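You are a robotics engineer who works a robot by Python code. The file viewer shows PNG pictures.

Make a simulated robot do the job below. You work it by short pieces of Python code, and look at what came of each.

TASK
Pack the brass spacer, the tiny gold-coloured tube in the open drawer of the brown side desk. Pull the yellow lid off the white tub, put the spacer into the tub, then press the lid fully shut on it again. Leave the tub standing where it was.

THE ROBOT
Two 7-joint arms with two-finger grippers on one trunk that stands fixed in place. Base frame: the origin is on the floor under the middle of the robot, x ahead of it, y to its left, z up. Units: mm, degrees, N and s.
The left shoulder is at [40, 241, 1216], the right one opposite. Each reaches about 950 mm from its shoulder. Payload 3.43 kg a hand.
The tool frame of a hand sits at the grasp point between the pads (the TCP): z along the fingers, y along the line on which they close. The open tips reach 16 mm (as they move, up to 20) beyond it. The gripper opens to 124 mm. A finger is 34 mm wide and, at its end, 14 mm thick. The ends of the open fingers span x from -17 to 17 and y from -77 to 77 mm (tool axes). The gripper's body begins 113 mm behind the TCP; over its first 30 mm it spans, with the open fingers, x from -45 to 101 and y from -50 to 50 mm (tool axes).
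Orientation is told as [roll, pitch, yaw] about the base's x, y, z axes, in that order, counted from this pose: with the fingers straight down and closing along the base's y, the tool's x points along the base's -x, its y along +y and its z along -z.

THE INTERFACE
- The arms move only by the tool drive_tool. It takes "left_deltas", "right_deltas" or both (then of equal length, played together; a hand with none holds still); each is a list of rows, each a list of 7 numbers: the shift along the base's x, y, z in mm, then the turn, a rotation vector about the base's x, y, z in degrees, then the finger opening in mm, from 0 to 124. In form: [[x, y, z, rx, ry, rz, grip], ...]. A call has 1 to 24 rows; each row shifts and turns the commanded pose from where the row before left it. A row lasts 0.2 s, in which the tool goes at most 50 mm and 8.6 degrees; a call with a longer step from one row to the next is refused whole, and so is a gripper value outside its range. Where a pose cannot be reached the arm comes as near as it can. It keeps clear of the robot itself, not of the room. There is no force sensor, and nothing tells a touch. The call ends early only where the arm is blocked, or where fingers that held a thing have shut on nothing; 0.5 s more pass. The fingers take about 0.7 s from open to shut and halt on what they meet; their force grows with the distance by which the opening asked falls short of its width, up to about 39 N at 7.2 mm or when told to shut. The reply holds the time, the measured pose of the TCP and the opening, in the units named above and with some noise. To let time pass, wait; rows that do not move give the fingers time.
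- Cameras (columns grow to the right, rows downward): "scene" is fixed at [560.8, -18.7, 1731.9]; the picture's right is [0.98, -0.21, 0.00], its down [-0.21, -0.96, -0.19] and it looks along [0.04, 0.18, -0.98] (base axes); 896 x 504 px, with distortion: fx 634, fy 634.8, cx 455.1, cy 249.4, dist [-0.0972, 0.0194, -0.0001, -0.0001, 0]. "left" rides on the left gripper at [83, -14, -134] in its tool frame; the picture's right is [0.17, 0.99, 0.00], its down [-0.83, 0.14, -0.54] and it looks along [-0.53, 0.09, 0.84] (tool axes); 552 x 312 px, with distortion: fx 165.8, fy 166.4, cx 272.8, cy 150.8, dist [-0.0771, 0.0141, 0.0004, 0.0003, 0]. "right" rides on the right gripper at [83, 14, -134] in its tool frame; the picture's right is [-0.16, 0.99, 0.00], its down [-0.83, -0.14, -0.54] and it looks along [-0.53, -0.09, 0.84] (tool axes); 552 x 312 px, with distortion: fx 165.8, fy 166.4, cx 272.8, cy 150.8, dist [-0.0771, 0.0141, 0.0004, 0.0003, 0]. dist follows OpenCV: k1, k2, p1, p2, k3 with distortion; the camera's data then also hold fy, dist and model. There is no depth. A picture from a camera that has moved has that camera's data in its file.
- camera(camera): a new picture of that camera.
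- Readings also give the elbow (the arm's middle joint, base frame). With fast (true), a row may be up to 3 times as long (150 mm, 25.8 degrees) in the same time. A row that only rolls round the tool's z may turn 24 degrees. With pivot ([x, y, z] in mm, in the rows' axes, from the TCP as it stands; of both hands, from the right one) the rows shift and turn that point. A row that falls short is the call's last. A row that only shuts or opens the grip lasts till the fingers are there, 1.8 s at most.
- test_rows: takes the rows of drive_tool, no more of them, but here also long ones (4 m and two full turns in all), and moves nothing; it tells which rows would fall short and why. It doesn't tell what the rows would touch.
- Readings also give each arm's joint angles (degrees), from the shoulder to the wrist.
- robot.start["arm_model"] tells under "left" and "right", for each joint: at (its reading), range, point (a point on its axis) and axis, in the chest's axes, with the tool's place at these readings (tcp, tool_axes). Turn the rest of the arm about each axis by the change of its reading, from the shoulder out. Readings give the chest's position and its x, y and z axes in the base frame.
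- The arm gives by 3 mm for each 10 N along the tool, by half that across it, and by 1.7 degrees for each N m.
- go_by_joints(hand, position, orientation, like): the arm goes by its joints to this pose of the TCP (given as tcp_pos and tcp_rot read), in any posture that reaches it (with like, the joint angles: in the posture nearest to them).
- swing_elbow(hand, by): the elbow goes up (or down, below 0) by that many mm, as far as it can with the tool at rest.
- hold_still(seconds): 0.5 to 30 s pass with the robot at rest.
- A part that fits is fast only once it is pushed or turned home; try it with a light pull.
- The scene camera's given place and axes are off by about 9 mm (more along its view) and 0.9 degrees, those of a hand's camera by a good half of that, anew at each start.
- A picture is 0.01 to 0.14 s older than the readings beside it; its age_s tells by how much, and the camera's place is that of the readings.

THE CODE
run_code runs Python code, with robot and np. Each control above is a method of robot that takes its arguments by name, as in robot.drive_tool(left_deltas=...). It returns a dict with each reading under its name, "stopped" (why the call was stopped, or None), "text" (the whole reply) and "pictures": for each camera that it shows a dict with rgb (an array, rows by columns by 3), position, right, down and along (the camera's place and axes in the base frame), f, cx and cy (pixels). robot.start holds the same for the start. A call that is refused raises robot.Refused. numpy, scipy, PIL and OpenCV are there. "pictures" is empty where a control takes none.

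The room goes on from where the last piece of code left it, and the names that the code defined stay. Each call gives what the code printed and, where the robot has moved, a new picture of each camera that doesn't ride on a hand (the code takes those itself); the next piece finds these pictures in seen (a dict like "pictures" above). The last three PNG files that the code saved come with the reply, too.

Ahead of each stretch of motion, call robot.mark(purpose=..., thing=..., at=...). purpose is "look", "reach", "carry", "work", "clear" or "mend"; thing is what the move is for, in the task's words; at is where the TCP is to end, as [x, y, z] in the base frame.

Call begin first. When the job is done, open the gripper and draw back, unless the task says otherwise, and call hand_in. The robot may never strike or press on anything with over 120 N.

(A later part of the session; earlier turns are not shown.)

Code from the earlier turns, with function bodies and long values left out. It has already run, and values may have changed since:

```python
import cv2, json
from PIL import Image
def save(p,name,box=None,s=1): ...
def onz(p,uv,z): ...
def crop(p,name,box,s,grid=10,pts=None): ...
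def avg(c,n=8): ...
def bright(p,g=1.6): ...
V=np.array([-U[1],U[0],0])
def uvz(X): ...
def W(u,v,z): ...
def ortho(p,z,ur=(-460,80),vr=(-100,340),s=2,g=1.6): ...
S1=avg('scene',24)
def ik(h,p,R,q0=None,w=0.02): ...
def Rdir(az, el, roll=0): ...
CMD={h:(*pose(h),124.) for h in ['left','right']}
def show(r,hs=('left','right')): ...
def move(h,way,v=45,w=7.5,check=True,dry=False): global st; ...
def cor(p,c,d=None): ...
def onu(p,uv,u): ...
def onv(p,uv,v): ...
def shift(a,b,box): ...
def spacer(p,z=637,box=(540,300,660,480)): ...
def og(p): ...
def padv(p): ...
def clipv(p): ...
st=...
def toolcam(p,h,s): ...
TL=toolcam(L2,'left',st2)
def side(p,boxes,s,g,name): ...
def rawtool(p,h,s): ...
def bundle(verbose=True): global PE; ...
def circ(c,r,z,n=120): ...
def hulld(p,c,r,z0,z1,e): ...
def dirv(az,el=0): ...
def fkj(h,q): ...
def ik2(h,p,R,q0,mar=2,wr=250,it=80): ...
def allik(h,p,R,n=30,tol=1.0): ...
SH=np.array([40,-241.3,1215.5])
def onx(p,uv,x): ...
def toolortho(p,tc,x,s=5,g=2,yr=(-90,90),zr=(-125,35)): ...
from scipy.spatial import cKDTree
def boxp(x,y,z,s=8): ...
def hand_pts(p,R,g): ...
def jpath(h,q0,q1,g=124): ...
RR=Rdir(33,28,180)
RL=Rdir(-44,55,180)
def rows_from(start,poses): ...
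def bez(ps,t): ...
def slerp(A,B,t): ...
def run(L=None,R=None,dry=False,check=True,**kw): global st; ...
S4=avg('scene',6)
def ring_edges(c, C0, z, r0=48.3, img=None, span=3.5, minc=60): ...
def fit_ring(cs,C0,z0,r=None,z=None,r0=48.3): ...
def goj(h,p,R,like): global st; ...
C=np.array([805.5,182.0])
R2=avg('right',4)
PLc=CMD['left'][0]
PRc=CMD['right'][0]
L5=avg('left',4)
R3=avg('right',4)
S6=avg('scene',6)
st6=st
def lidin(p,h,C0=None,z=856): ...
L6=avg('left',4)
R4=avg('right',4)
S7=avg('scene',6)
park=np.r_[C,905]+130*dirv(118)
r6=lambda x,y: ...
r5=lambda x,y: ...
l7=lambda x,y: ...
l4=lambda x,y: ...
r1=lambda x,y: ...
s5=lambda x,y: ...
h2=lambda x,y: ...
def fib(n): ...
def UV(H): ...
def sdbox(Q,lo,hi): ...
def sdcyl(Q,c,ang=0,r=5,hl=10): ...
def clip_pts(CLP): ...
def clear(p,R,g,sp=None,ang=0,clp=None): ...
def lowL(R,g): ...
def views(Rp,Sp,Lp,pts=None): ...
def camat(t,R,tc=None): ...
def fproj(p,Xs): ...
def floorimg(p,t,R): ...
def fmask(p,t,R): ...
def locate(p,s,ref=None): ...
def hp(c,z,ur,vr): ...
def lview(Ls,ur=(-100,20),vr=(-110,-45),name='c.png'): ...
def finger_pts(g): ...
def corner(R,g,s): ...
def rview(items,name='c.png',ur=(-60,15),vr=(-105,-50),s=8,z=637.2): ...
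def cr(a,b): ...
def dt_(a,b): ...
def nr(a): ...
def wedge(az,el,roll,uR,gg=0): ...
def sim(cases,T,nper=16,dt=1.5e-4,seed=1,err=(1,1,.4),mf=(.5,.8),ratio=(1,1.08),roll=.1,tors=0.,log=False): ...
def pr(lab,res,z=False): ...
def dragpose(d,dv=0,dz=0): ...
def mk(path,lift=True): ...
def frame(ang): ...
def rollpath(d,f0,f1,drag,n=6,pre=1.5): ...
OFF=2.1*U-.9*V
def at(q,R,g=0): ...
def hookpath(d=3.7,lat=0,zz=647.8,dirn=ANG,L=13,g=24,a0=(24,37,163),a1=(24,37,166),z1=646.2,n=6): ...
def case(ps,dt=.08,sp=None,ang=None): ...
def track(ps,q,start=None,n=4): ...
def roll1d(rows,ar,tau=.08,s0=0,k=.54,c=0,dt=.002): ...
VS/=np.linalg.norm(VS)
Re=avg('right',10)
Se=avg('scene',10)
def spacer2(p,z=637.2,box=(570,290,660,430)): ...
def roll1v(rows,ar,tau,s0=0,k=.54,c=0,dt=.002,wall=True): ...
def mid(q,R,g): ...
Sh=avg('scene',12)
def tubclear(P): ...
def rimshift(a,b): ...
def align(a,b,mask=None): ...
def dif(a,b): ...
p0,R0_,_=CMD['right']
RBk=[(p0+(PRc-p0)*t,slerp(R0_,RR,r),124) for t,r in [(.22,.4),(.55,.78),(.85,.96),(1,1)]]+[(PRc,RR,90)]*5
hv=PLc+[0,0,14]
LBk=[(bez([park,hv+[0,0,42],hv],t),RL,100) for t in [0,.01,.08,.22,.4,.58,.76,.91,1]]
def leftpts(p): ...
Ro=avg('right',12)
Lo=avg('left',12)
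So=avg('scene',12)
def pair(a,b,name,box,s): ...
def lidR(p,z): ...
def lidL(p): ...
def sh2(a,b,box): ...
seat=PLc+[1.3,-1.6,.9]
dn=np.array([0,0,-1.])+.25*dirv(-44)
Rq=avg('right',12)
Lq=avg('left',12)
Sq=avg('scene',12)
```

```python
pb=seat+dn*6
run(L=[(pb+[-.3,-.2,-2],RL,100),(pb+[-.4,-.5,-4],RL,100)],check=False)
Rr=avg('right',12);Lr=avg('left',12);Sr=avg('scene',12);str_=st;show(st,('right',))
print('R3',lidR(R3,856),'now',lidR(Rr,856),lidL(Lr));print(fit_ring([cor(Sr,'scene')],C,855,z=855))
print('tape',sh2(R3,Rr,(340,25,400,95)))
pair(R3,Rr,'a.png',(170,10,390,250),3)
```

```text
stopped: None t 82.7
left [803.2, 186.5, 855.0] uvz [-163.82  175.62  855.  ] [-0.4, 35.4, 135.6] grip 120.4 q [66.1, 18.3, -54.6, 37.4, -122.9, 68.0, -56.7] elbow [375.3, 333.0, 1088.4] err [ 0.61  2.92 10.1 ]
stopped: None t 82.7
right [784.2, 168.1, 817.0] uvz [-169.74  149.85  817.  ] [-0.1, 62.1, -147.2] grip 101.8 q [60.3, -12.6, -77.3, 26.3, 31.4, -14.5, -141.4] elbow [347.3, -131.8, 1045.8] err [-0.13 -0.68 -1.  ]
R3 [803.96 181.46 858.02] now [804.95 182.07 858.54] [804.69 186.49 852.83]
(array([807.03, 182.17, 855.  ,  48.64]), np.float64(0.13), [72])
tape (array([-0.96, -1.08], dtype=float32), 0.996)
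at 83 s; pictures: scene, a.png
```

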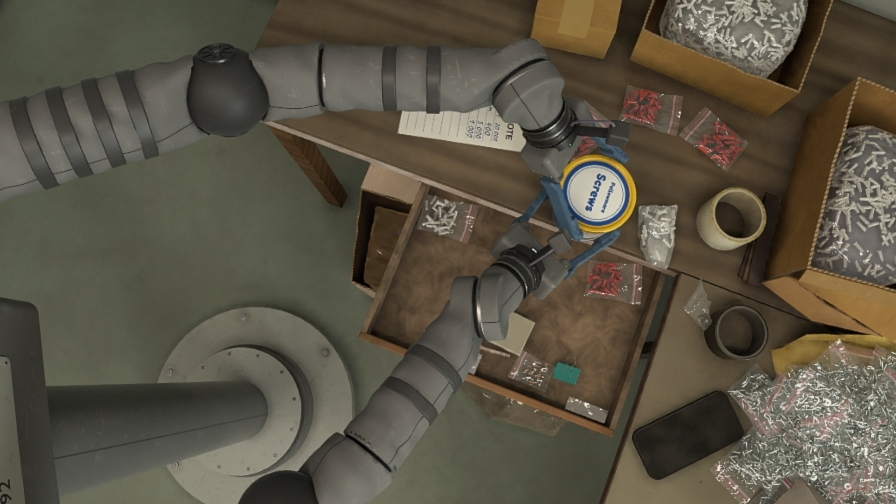

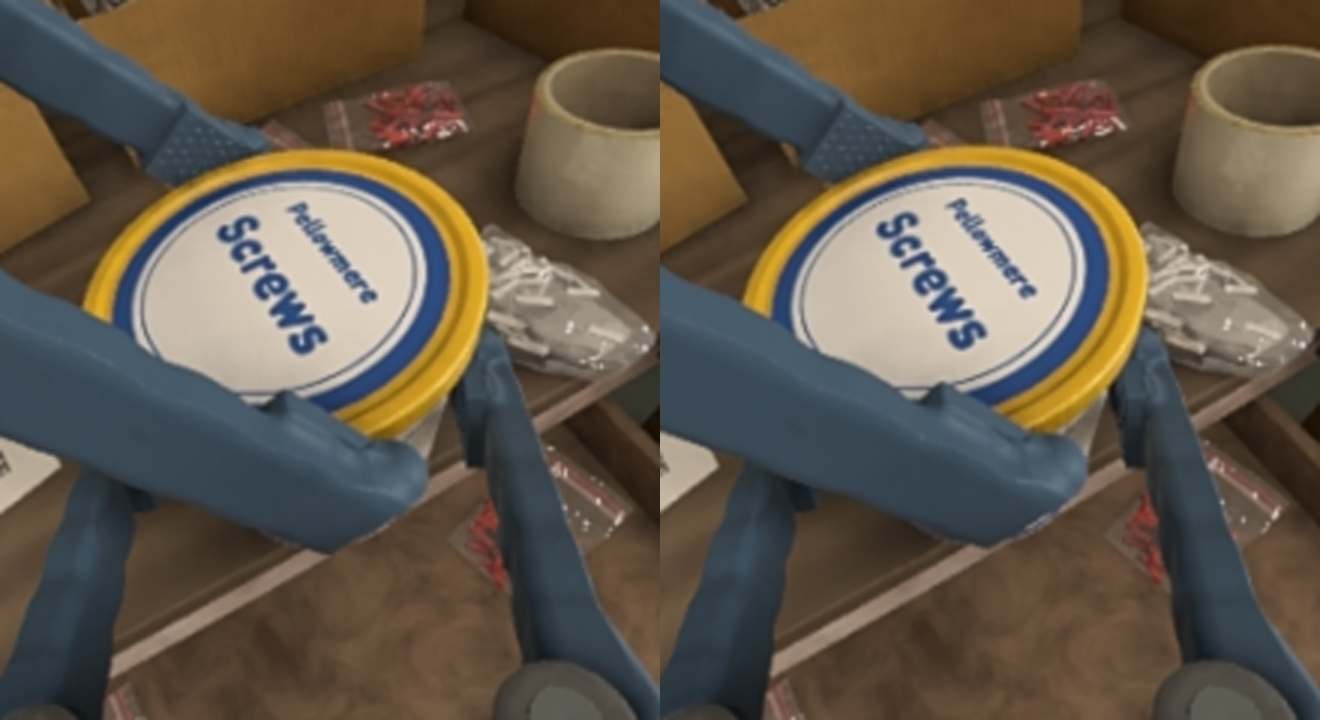

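```python
print(st6['right_tcp_pos'],st6['right_tcp_rot'],st6['left_tcp_pos'])
run(L=[(pb+[-.4,-.8,-6.5],RL,100)],check=False)
Rs=avg('right',12);Ls=avg('left',12);Ss=avg('scene',12);sts=st;show(st,('right',))
print('R3',lidR(R3,856),'before',lidR(Rr,856),'now',lidR(Rs,856),lidL(Ls));print(fit_ring([cor(Ss,'scene')],C,855,z=855))
print('tape',sh2(R3,Rs,(340,25,400,95)))
for n,a,b in (('orig',L5,R3),('hover',Lo,Ro),('p6',Lq,Rq),('p10',Lr,Rr),('p12.5',Ls,Rs)): print(n,np.round(a['position'],2),np.round(b['position'],2))
```

```text
[784.2, 170.0, 818.4] [0.3, 62.1, -146.7] [801.8, 186.8, 855.0]
stopped: None t 83.2
left [803.2, 186.4, 855.0] uvz [-163.76  175.54  855.  ] [-0.4, 35.4, 135.6] grip 120.4 q [66.1, 18.2, -54.6, 37.3, -122.9, 68.0, -56.7] elbow [375.3, 333.0, 1088.4] err [ 0.61  3.12 12.6 ]
stopped: None t 83.2
right [784.2, 168.0, 817.0] uvz [-169.68  149.76  817.  ] [-0.1, 61.9, -147.2] grip 101.8 q [60.3, -12.7, -77.4, 26.1, 31.6, -14.4, -141.5] elbow [347.3, -131.8, 1045.8] err [-0.13 -0.78 -1.  ]
R3 [803.96 181.46 858.02] before [804.95 182.07 858.54] now [804.92 182.05 858.56] [804.69 186.48 852.84]
(array([807.11, 182.07, 855.  ,  48.65]), np.float64(0.13), [72])
tape (array([-1.08, -1.14], dtype=float32), 0.996)
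orig [ 805.4  201.  1014.6] [726.7 114.3 954.7]
hover [ 804.1  202.6 1025.3] [726.1 113.  953.3]
p6 [ 806.6  200.2 1015.6] [726.3 112.8 953.4]
p10 [ 806.   200.4 1013.4] [725.9 111.2 954.7]
p12.5 [ 806.   200.3 1013.4] [725.9 111.2 954.7]
at 83 s; pictures: scene
```

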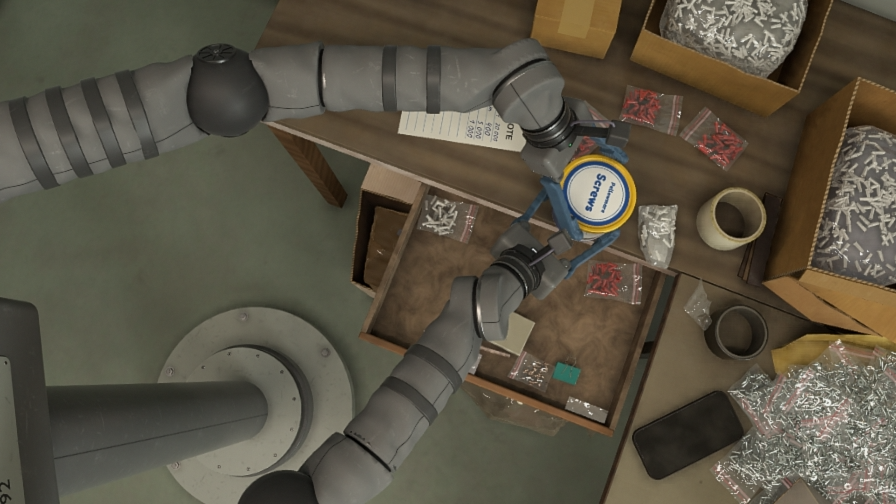

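```python
robot.mark(purpose='work',thing='yellow lid',at=(seat+[0,0,3]).round(1).tolist())
run(L=[(seat+dn*6,RL,100),(seat+dn*.5,RL,100),(seat+[0,0,3],RL,100)],check=False)
Ru=avg('right',12);Lu=avg('left',12);Su=avg('scene',12);stu=st;show(st,('right',))
print('R3',lidR(R3,856),'before',lidR(Rs,856),'now',lidR(Ru,856),lidL(Lu));print(fit_ring([cor(Su,'scene')],C,855,z=855))
print('tape',sh2(R3,Ru,(340,25,400,95)))
pair(Rs,Ru,'a.png',(170,10,390,250),3)
```

```text
stopped: None t 84.2
left [803.1, 186.0, 856.5] uvz [-163.63  175.15  856.5 ] [-0.3, 34.9, 135.6] grip 120.4 q [65.5, 18.1, -52.2, 38.1, -125.9, 69.4, -56.7] elbow [372.3, 332.0, 1085.4] err [ 1.19  0.88 -1.4 ]
stopped: None t 84.2
right [783.5, 168.2, 817.6] uvz [-170.38  149.55  817.6 ] [-0.6, 62.0, -147.6] grip 101.8 q [60.1, -12.3, -76.9, 27.1, 30.9, -14.9, -140.9] elbow [347.9, -133.3, 1048.2] err [-0.83 -0.58 -0.4 ]
R3 [803.96 181.46 858.02] before [804.92 182.05 858.56] now [804.91 182.11 858.57] [804.72 186.48 852.84]
(array([807.05, 183.15, 855.  ,  48.59]), np.float64(0.13), [72])
tape (array([-0.14, -0.93], dtype=float32), 0.996)
at 84 s; pictures: scene, a.png
```

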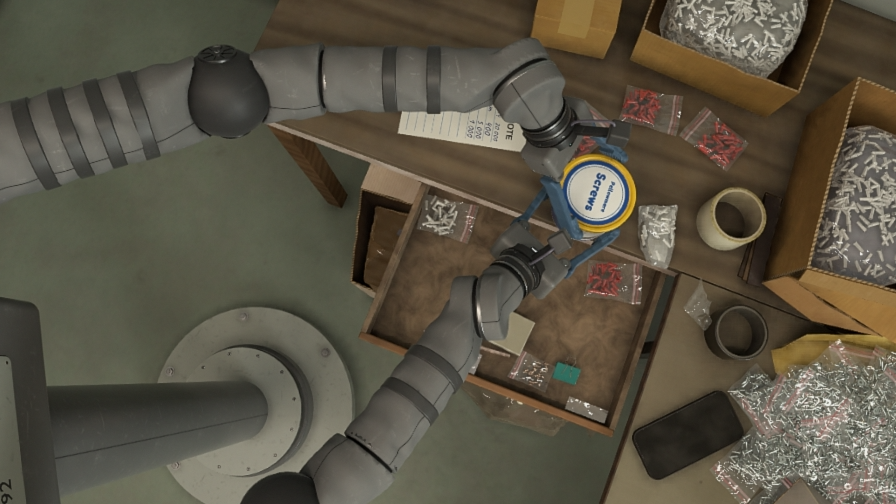

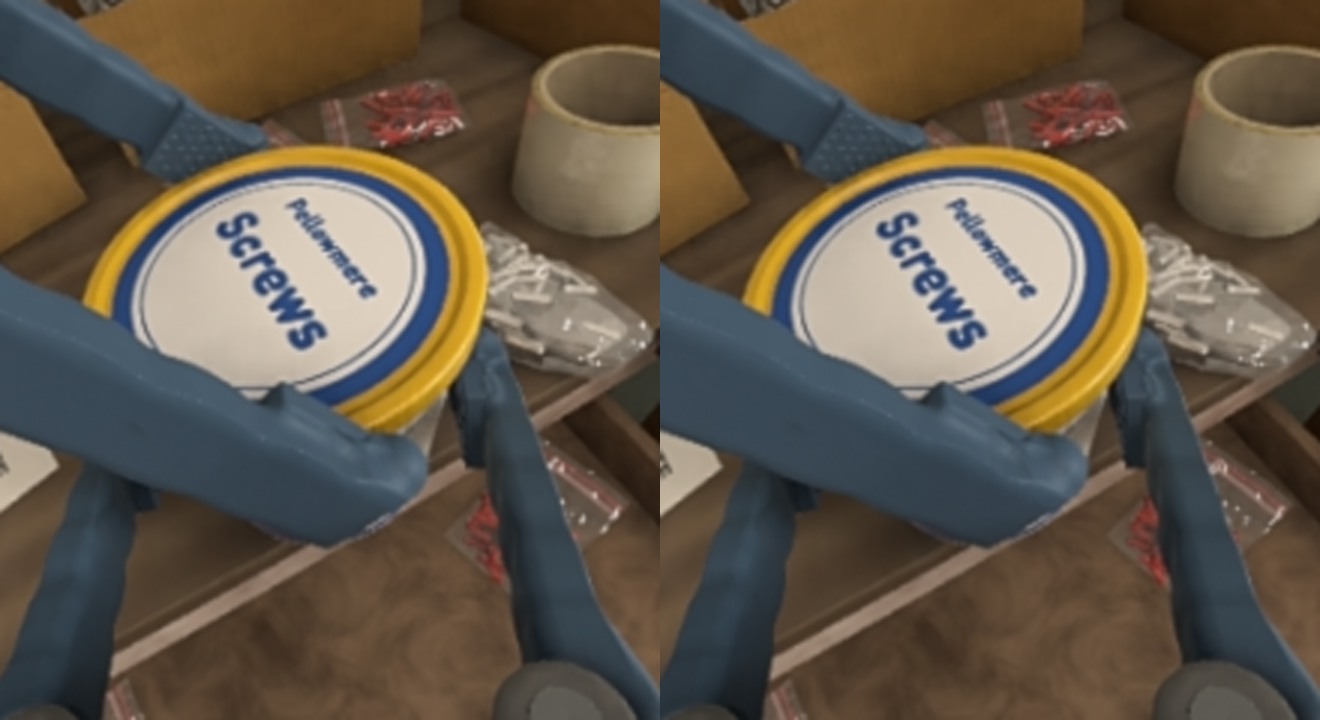

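```python
s0=seat+[.4,.3,-.5];awayL=s0-115*RL[:,2]+[-30,40,0]
LBk=[(s0,RL,100),(s0,RL,124)]+[(bez([s0,s0-70*RL[:,2],awayL],t),RL,124) for t in (.04,.17,.42,.72,.92,1)]
robot.mark(purpose='clear',thing='yellow lid',at=awayL.round(1).tolist())
run(L=LBk[:2],check=False)
assert st['left_grip_width']>122.8
run(L=LBk[2:],R=[(PRc,RR,90)]*2+[(PRc,RR,124)])
Rv=avg('right',12);Sv=avg('scene',12);stv=st
print('R2',lidR(R2,856),'now',lidR(Rv,856));print(fit_ring([cor(Sv,'scene')],C,855,z=855),fit_ring([cor(S1,'scene')],C,855,z=855),sep='\n')
pair(S1,Sv,'a.png',(540,140,650,255),6);save(Rv,'b.png',None,2)
print(padv(S1),padv(Sh),clipv(S1),clipv(S4),clipv(Se),clipv(Sv))
```

```text
stopped: None t 85.2
left [802.7, 184.8, 855.3] uvz [-163.31  173.93  855.3 ] [-0.4, 35.0, 135.6] grip 124.0 q [65.6, 17.9, -52.1, 37.6, -125.8, 69.3, -56.9] elbow [370.1, 330.0, 1086.9] err [ 0.39 -0.62  0.9 ]
stopped: None t 86.9
left [726.0, 271.8, 950.3] uvz [-275.01  205.15  950.3 ] [-0.4, 35.0, 135.6] grip 124.0 q [63.1, 41.3, -52.4, 72.4, -125.1, 81.0, -46.7] elbow [305.1, 463.9, 1102.3] err [1.14 0.56 1.7 ]
right [784.1, 168.5, 817.4] uvz [-170.04  150.13  817.4 ] [0.0, 62.0, -147.1] grip 123.8 q [60.0, -12.4, -76.7, 27.0, 30.2, -14.9, -140.7] elbow [349.3, -135.2, 1044.1] err [-0.23 -0.28 -0.6 ]
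R2 [803.66 182.44 858.07] now [805.01 182.24 858.45]
(array([806.67, 183.2 , 855.  ,  48.58]), np.float64(0.12), [90])
(array([805.81, 183.38, 855.  ,  48.56]), np.float64(0.12), [90])
[-212.32   40.46  660.  ] [-215.29  -37.63  660.  ] [-59.07   0.64 642.  ] [-60.23 -79.49 642.  ] [-83.89 -74.44 642.  ] [-83.91 -72.06 642.  ]
at 87 s; pictures: scene, a.png, b.png
```

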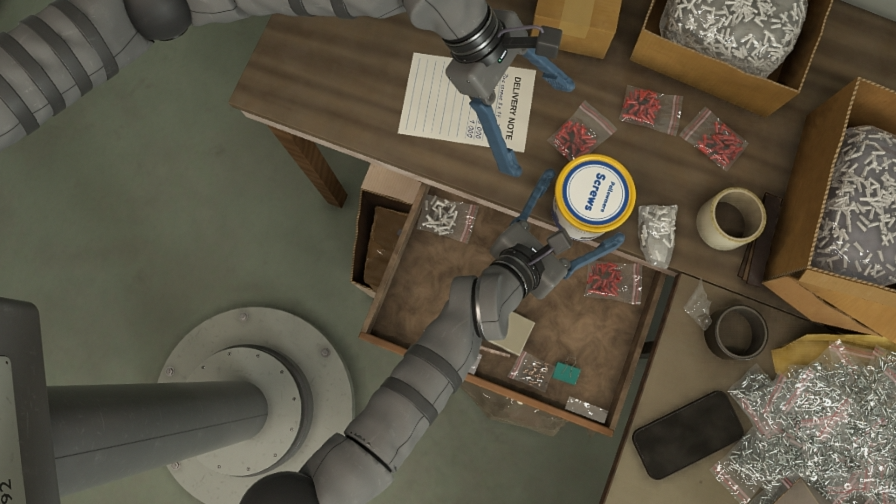

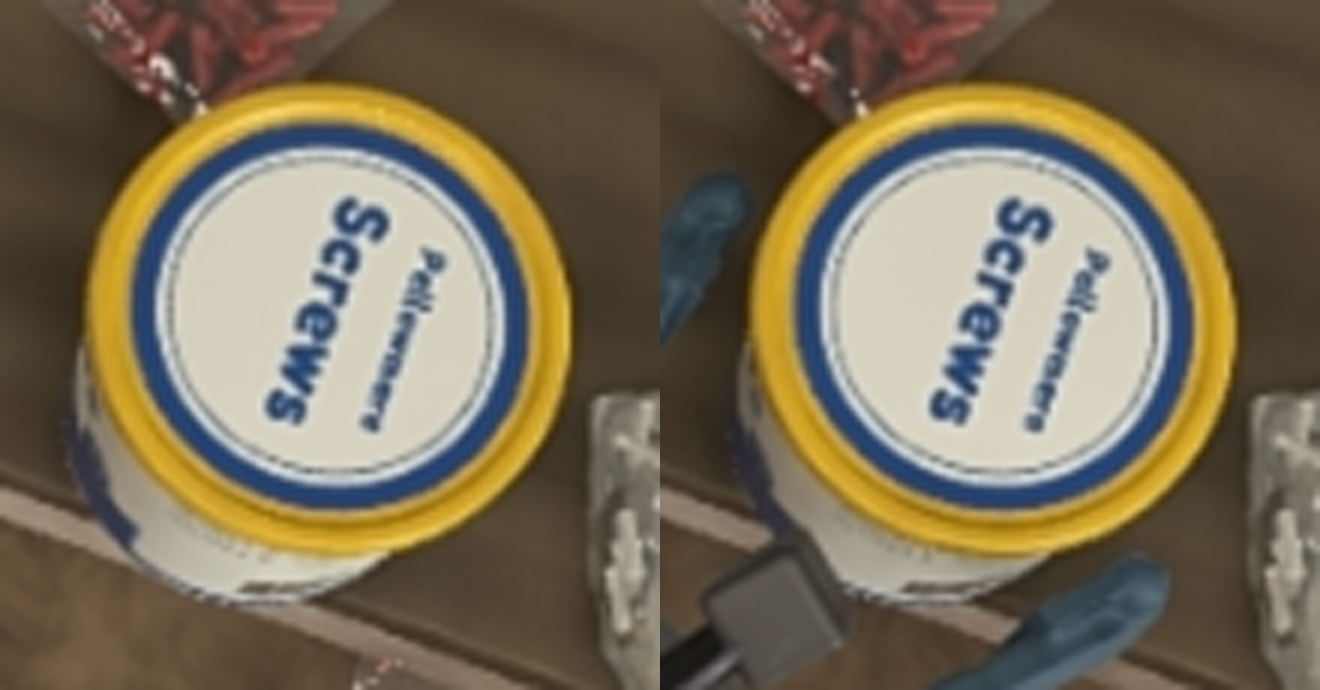

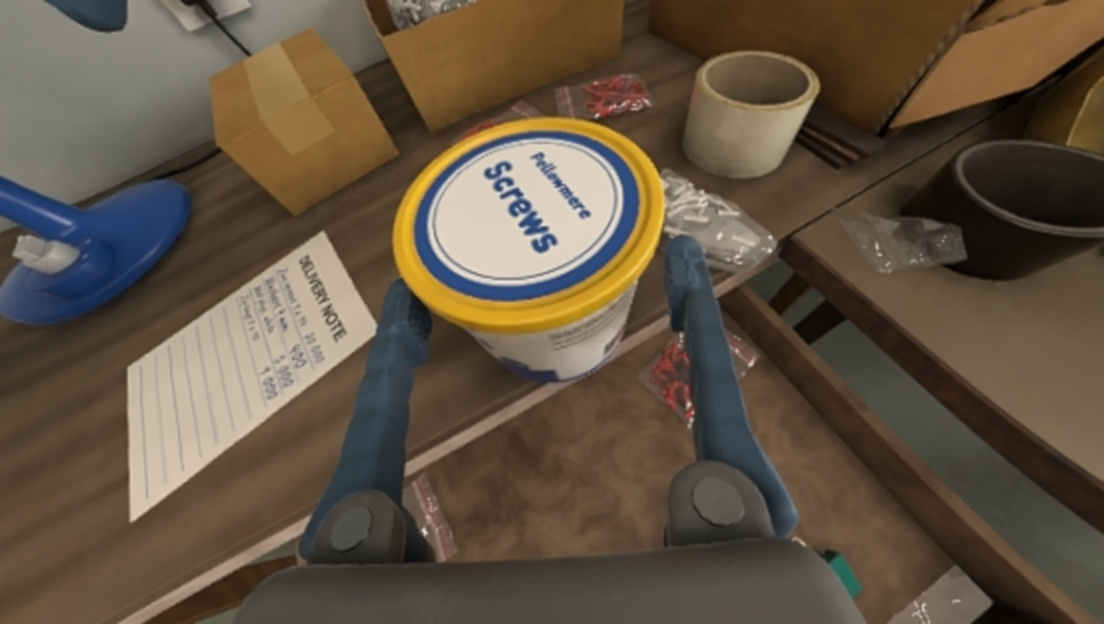

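```python
Rw=Rdir(28,45,180);Fq=finger_pts(0)[0];Fq=np.r_[Fq,Fq*[1,-1,1]]@Rw.T;lead=(Fq@V).max();print(lead,Fq[(Fq@V).argmax()])
pc=W(-215,-143-lead,661)-OFF;pre=pc-VS*9
pts=[PRc,PRc-150*dirv(33),W(-215,-120,800),pre+[0,0,90]-VS*22,pre]
ts=[.02,.07,.14,.22,.30,.37,.46,.56,.66,.76,.85,.93,1]
ps=[(bez(pts,t),slerp(RR,Rw,np.clip((t-.3)/.55,0,1)),124 if t<.2 else 0) for t in ts]
for p,R,g in ps:
    H=hand_pts(p,R,124);m=H[:,2]<860;print(uvz(p).round(),(np.linalg.norm(H[m,:2]-C,axis=1)-55).min().round(1),clear(p+OFF,R,g)['front'])
rr=np.array(rows_from(CMD['right'],ps));print(np.linalg.norm(rr[:,:3],axis=1).round(),np.linalg.norm(rr[:,3:6],axis=1).round(1))
t=robot.test_rows(right_deltas=rows_from(CMD['right'],ps+[(pc+VS*40,Rw,0),(pc+VS*80,Rw,0)]))['text'];print(t)
assert 'every row is in reach' in t and np.linalg.norm(rr[:,:3],axis=1).max()<50
robot.mark(purpose='reach',thing='open drawer of the side desk',at=pre.round(1).tolist())
run(R=ps[:6])
Rx=avg('right',20);stx=st
save(bright(Rx,1.8),'a.png',None,2)
ortho(cor(Rx,'right'),636,ur=(-440,30),vr=(60,300),s=2.5,g=3.5).save('b.png');ortho(cor(Re,'right'),636,ur=(-440,30),vr=(60,300),s=2.5,g=3.5).save('c.png')
```

```text
22.435210099537418 [12.96 18.33 -0.03]
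[-175.  140.  818.] 11.7 207.2
[-185.  112.  817.] 24.6 193.1
[-196.   75.  816.] 49.5 173.0
[-205.   33.  812.] 82.1 155.0
[-211.   -6.  807.] 115.3 145.2
[-214.  -39.  801.] 142.5 138.5
[-216.  -77.  790.] 175.0 108.2
[-217. -113.  775.] 206.6 81.3
[-218. -142.  757.] 232.1 60.8
[-217. -163.  734.] 250.3 40.5
[-217. -174.  710.] 259.5 26.6
[-217. -177.  685.] 262.1 12.8
[-217. -174.  661.] 259.0 6.5
[12. 29. 39. 43. 40. 33. 39. 39. 35. 31. 27. 25. 24.] [0.  0.  0.  0.  0.  2.3 2.9 3.2 3.2 3.2 2.9 0.  0. ]
every row is in reach
stopped: None t 88.6
right [644.8, 36.1, 801.6] uvz [-214.81  -36.77  801.6 ] [0.2, 59.8, -147.6] grip 0.0 q [38.3, 21.1, -65.2, 89.4, 18.2, -44.7, -125.1] elbow [269.1, -347.0, 949.4] err [0.53 1.89 0.96]
at 89 s; pictures: scene, a.png, b.png, c.png
```

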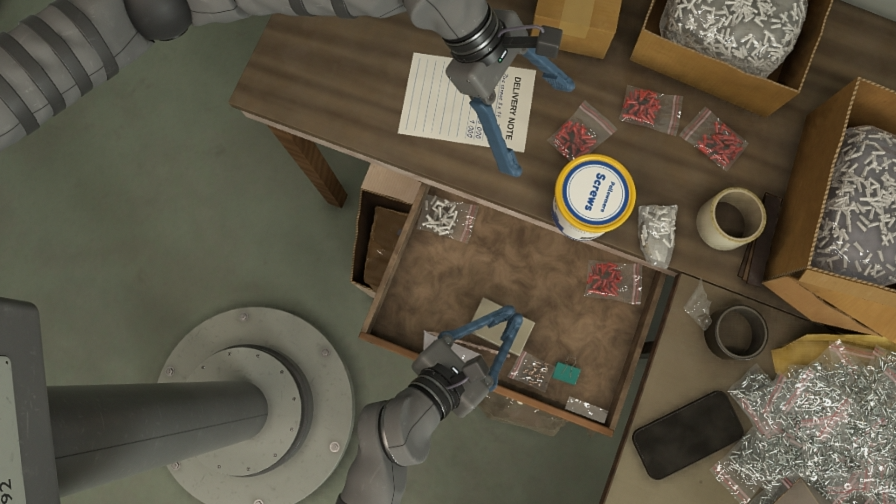

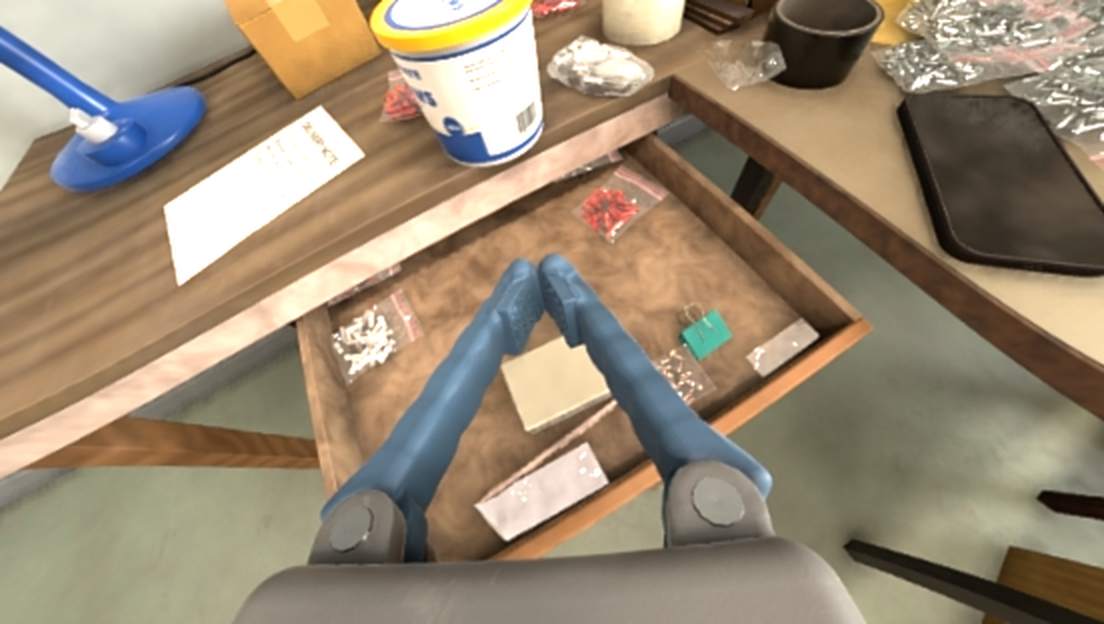

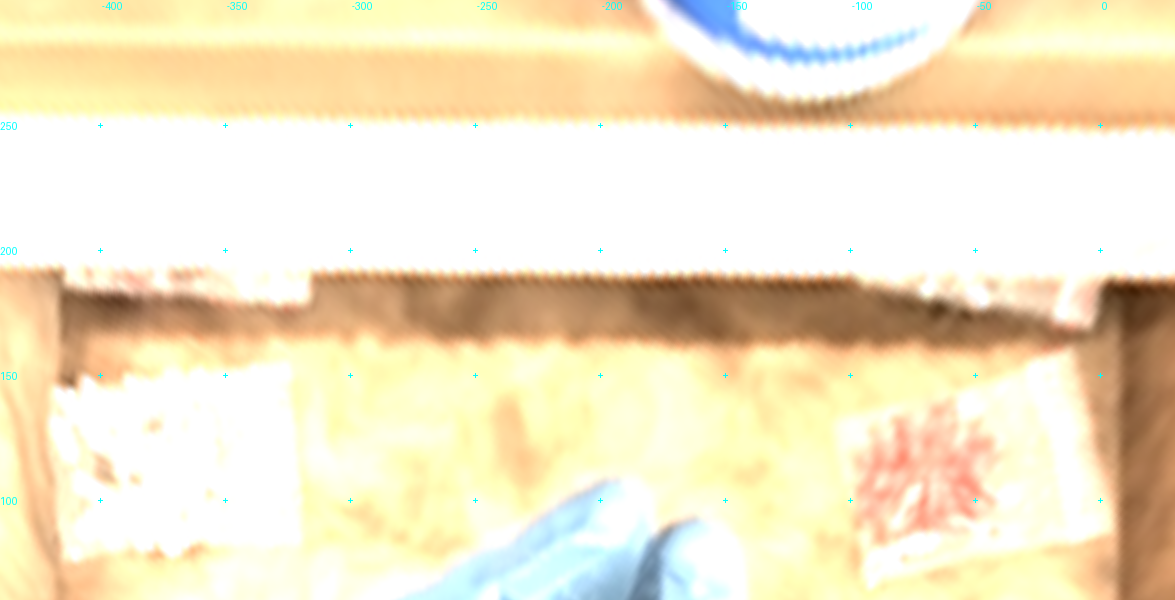

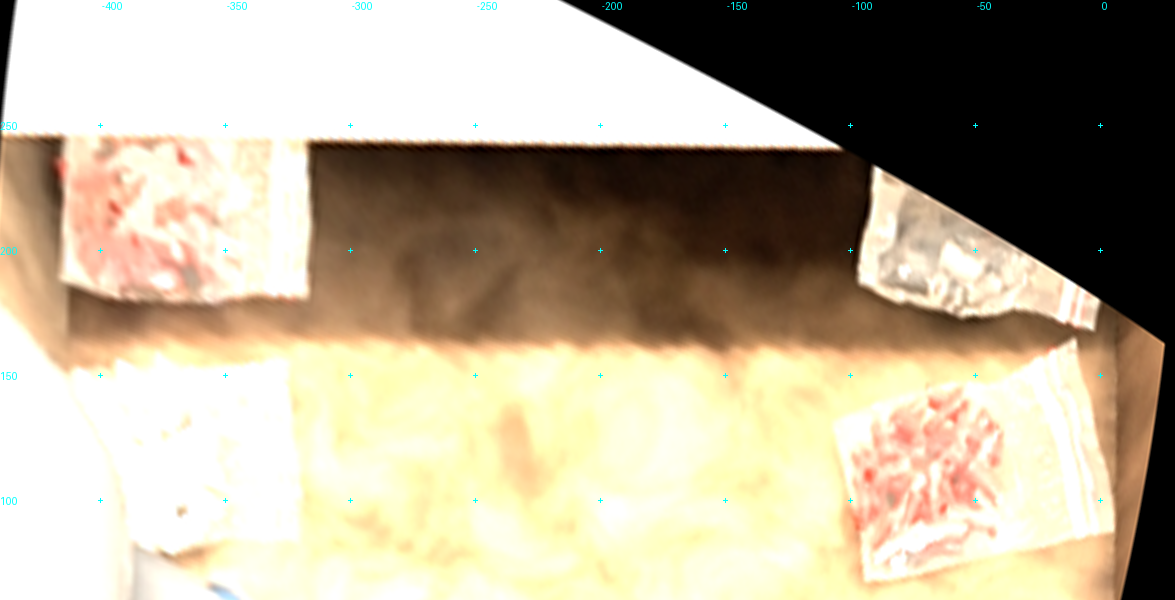

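```python
run(R=ps[6:10])
Ry=avg('right',20);sty=st
save(bright(Ry,1.8),'a.png',None,2)
ortho(cor(Ry,'right'),636,ur=(-440,30),vr=(60,300),s=2.5,g=3).save('b.png')
```

```text
stopped: None t 90.0
right [572.2, -68.8, 732.6] uvz [-218.59 -164.29  732.6 ] [-0.1, 47.8, -151.4] grip 0.0 q [32.9, 34.5, -67.3, 100.2, 25.9, -52.2, -121.7] elbow [221.2, -424.3, 953.6] err [-1.63 -0.26 -1.19]
at 90 s; pictures: scene, a.png, b.png
```

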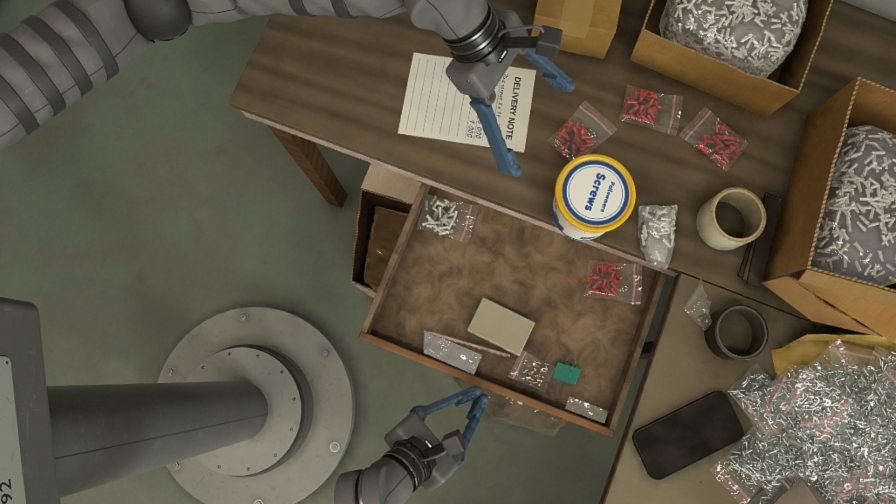

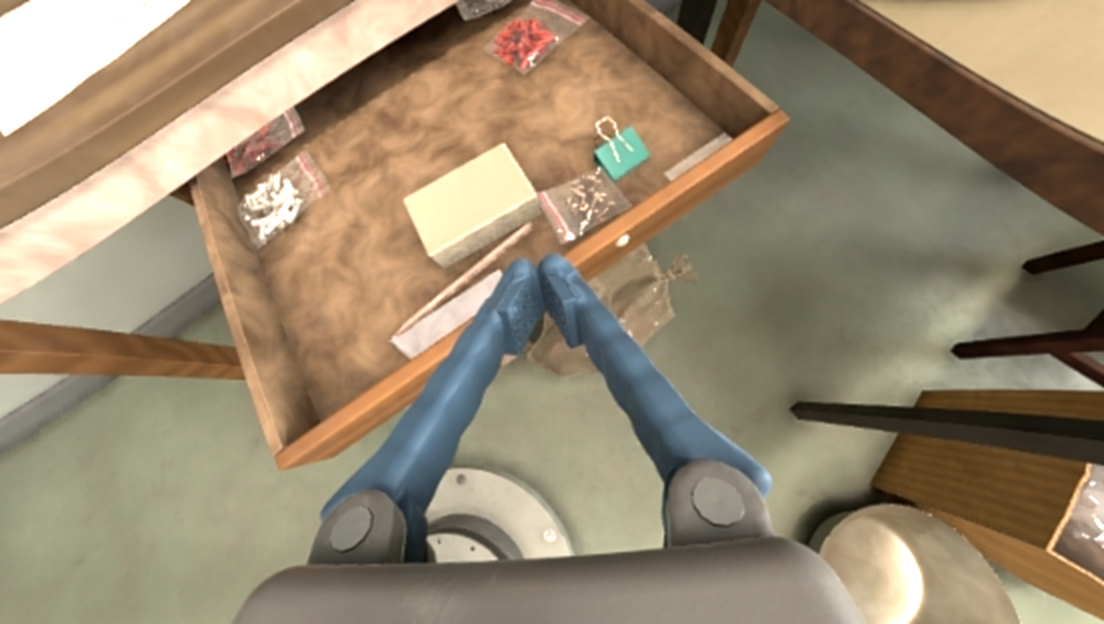

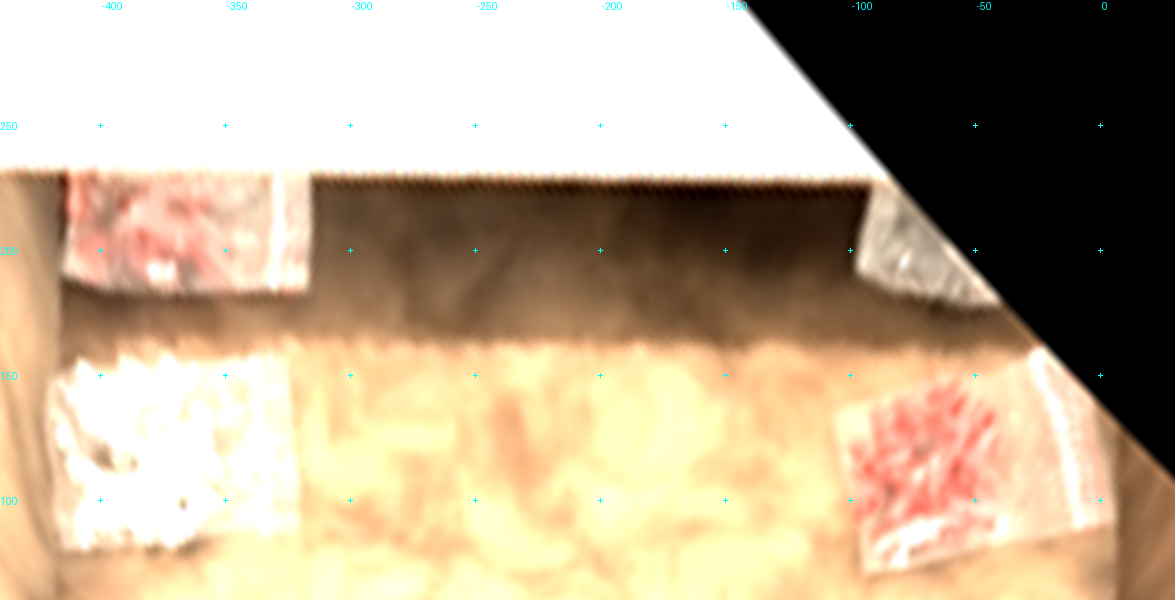

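```python
crop(bright(Ry,2.2),'a.png',(225,105,335,205),9,10)
Sy=avg('scene',12);crop(bright(Sy,2),'b.png',(430,350,540,440),9,10)
c=cor(Ry,'right')
for px in [(268,168),(311,120),(253,180)]: print(px,[uvz(onz(c,px,z)).round() for z in (660,640,620,0)])
crop(bright(Rx,2.2),'c.png',(250,215,370,290),8,10)
```

```text
(268, 168) [array([-234., -163.,  660.]), array([-234., -158.,  640.]), array([-235., -154.,  620.]), array([-257.,  -19.,    0.])]
(311, 120) [array([-142., -142.,  660.]), array([-135., -136.,  640.]), array([-127., -130.,  620.]), array([100.,  61.,   0.])]
(253, 180) [array([-260., -164.,  660.]), array([-263., -160.,  640.]), array([-266., -156.,  620.]), array([-361.,  -25.,    0.])]
at 90 s; pictures: a.png, b.png, c.png
```

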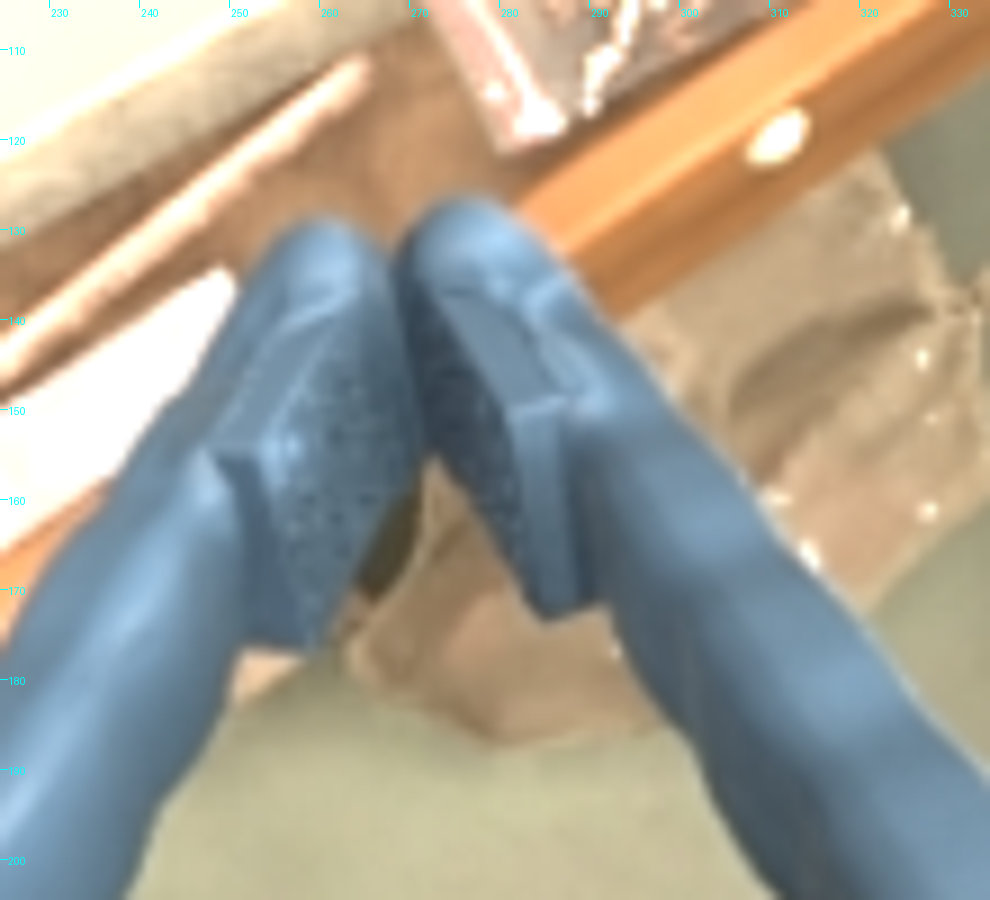

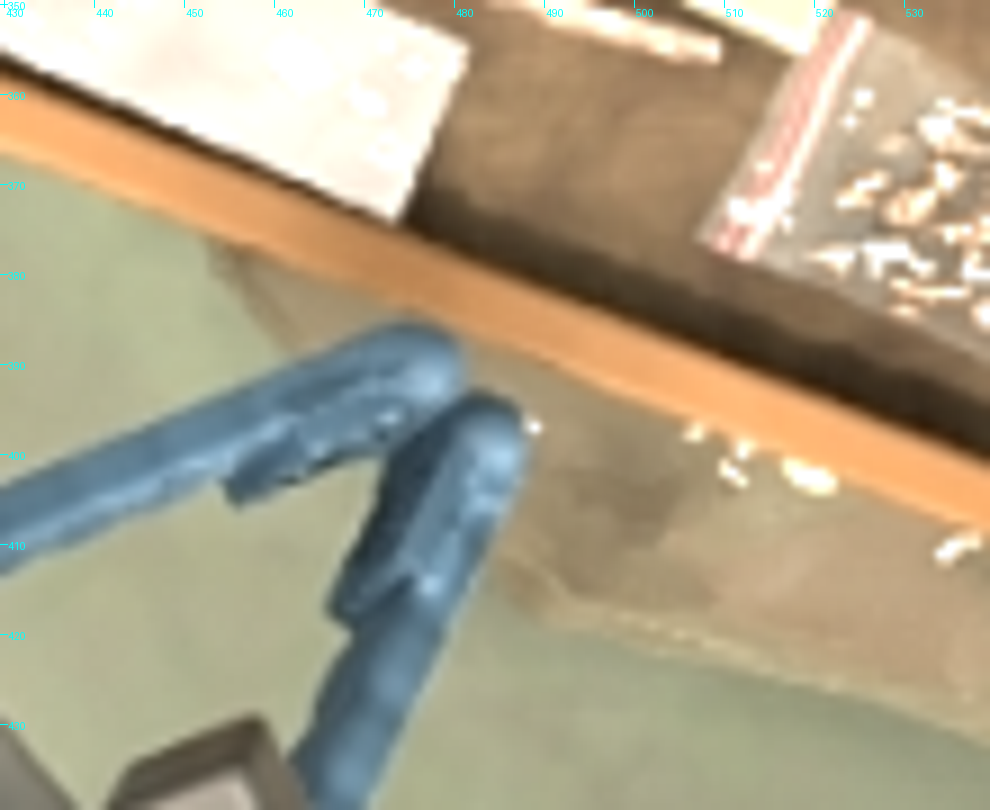

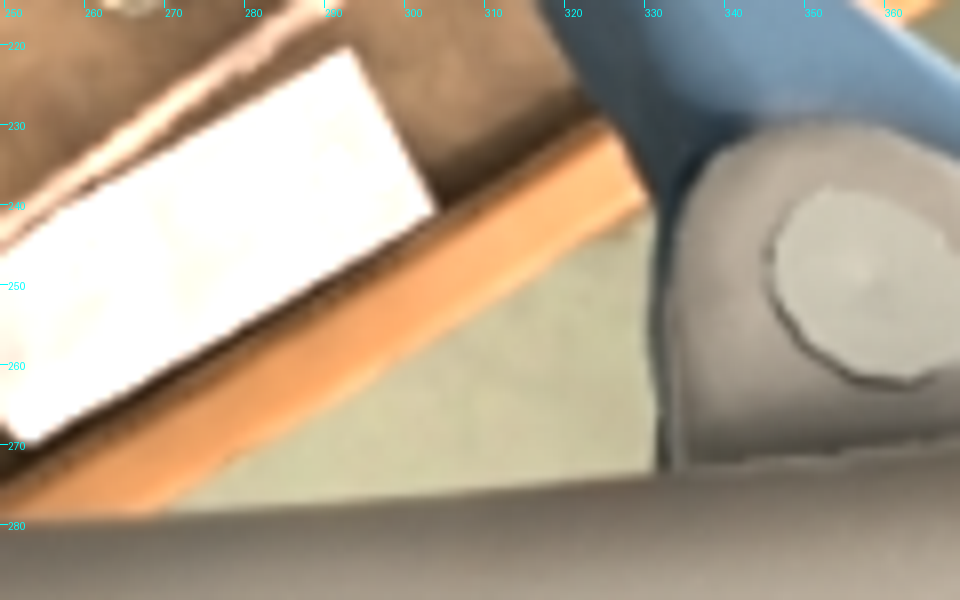

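```python
run(R=ps[10:])
pe=pre+VS*88.5
robot.mark(purpose='work',thing='open drawer of the side desk',at=pe.round(1).tolist())
run(R=[(pre+VS*d,Rw,0) for d in np.cumsum([6,7,15,21,21,13,5.5])])
Sz=avg('scene',12);print(padv(S1),padv(Sz),clipv(Sv),clipv(Sz))
```

```text
stopped: None t 91.2
right [567.3, -78.5, 661.2] uvz [-217.42 -175.09  661.2 ] [-0.3, 45.0, -152.1] grip 0.0 q [30.0, 31.3, -68.3, 89.6, 21.9, -44.5, -124.6] elbow [214.4, -407.8, 936.4] err [-1.   -1.21  0.2 ]
stopped: None t 93.2
right [617.0, -4.3, 660.0] uvz [-216.13  -85.79  660.  ] [-0.2, 44.9, -152.0] grip 0.0 q [36.2, 18.8, -70.3, 75.7, 23.7, -44.6, -125.8] elbow [258.0, -330.5, 934.3] err [-0.66 -0.46 -1.  ]
[-212.32   40.46  660.  ] [-214.     39.81  660.  ] [-83.91 -72.06 642.  ] [-82.6   5.  642. ]
at 94 s; pictures: scene
```

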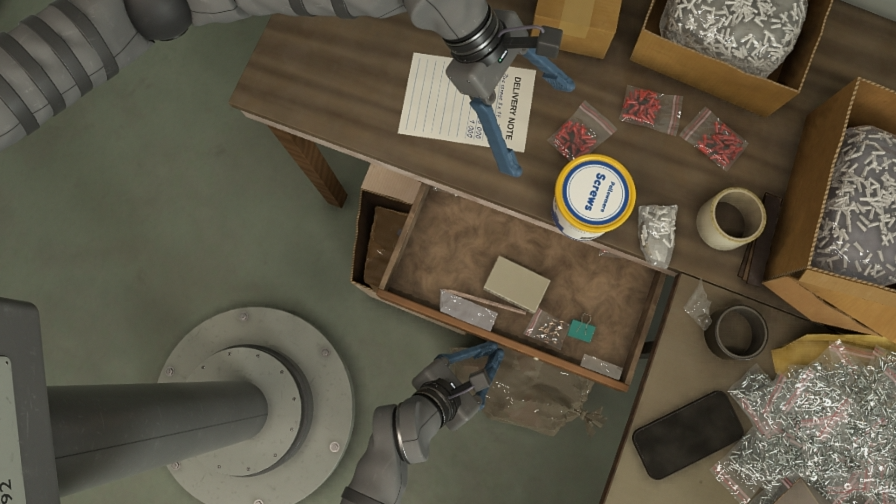

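```python
awayR=pe-75*dirv(28)+[0,0,110]
robot.mark(purpose='clear',thing='open drawer of the side desk',at=awayR.round(1).tolist())
run(R=[(bez([pe,pe-45*VS+[0,0,30],awayR],t),Rw,g) for t,g in [(.12,0),(.38,0),(.66,90),(.88,90),(1,90)]])
Sf2=avg('scene',16);Rf2=avg('right',8);Lf2=avg('left',8)
pair(S1,Sf2,'a.png',(340,120,700,420),2);save(Lf2,'b.png',None,2)
Image.fromarray(dif(Sf2['rgbf'],S1['rgbf'])).resize((1344,756),Image.BICUBIC).save('c.png')
print(fit_ring([cor(Sf2,'scene')],C,855,z=855),fit_ring([cor(S1,'scene')],C,855,z=855),sep='\n')
print('lid',sh2(S1,Sf2,(572,170,620,215)),'tub foot',sh2(S1,Sf2,(575,234,600,243)))
```

```text
stopped: None t 95.2
right [550.1, -39.5, 770.2] uvz [-253.08 -151.74  770.2 ] [0.1, 45.1, -152.0] grip 89.7 q [33.5, 31.7, -65.6, 107.3, 32.2, -67.3, -117.8] elbow [230.0, -406.0, 951.6] err [-1.34 -0.45 -0.8 ]
(array([806.66, 183.2 , 855.  ,  48.58]), np.float64(0.12), [90])
(array([805.81, 183.38, 855.  ,  48.56]), np.float64(0.12), [90])
lid (array([0.58, 0.06], dtype=float32), 0.991) tub foot (array([0.32, 0.09], dtype=float32), 0.993)
at 95 s; pictures: scene, a.png, b.png, c.png
```

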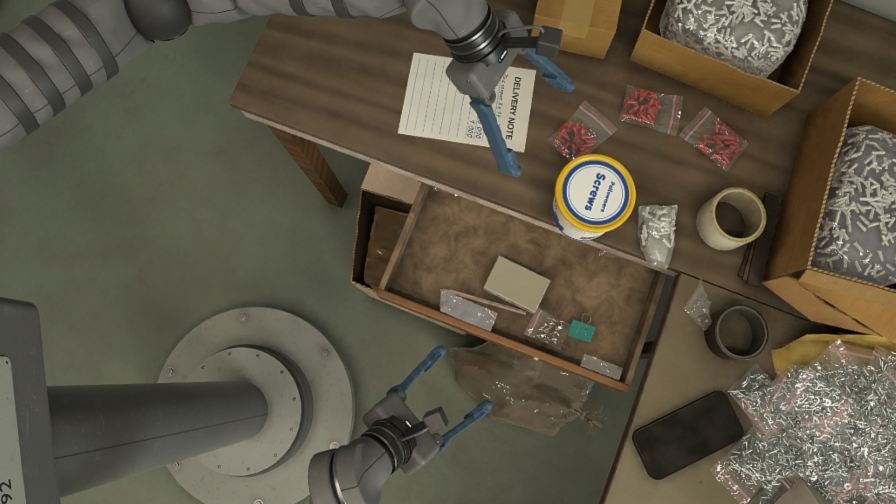

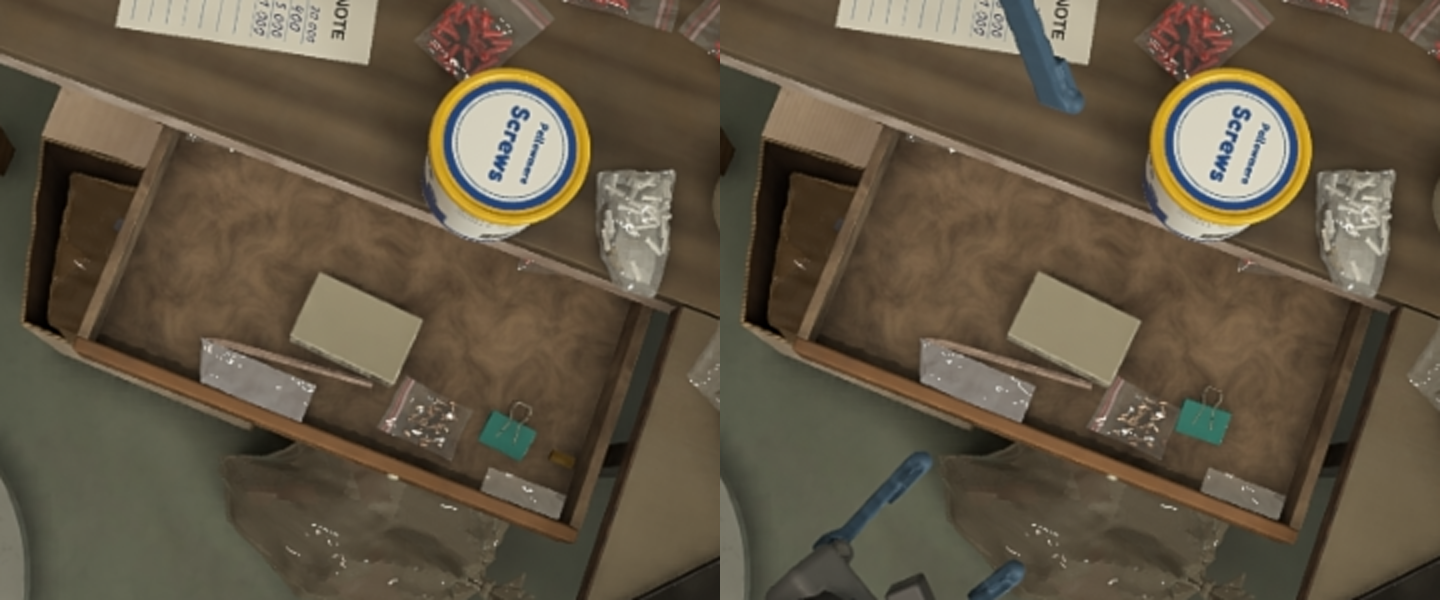

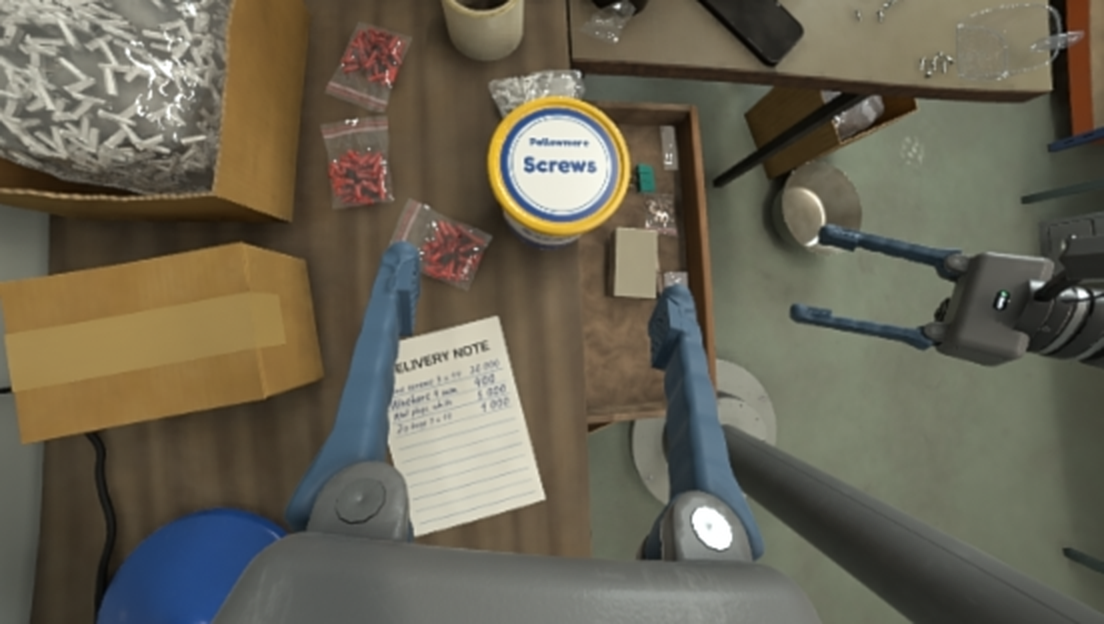

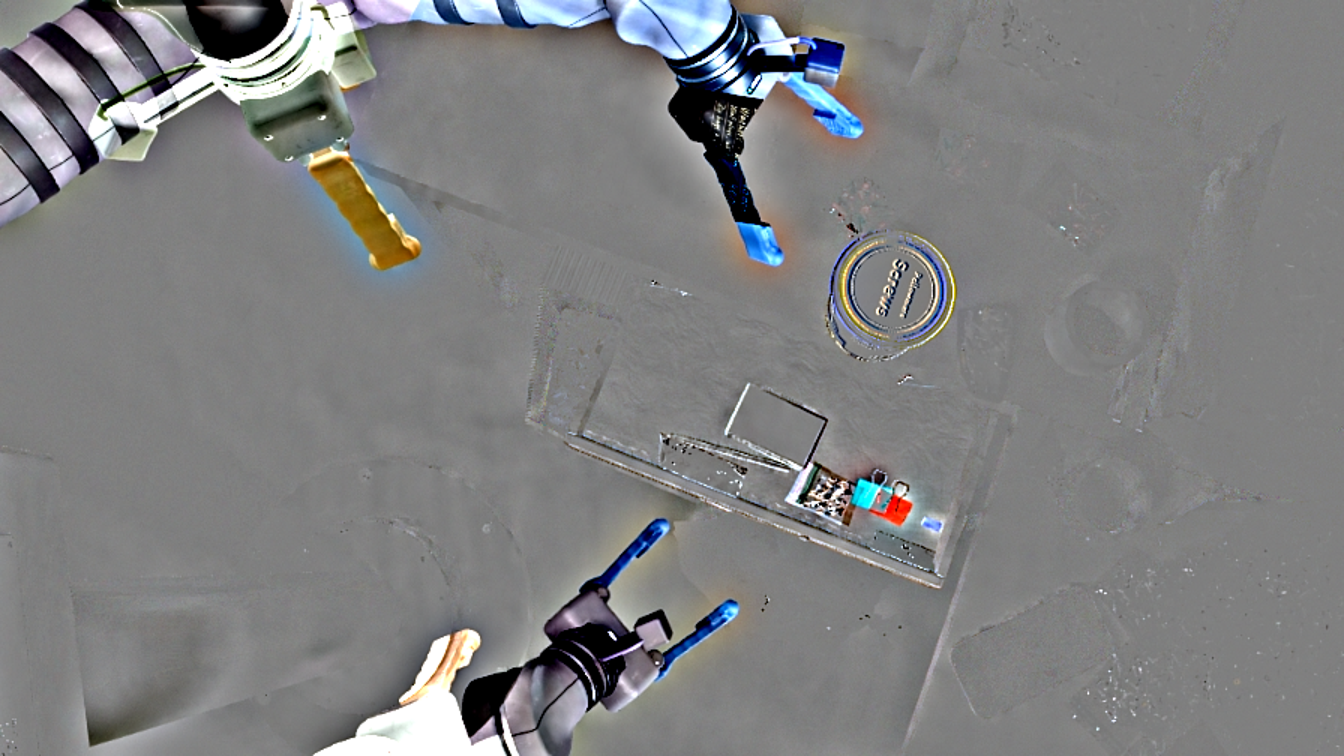

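Request:
hand_in()

```text
Handed in.
```

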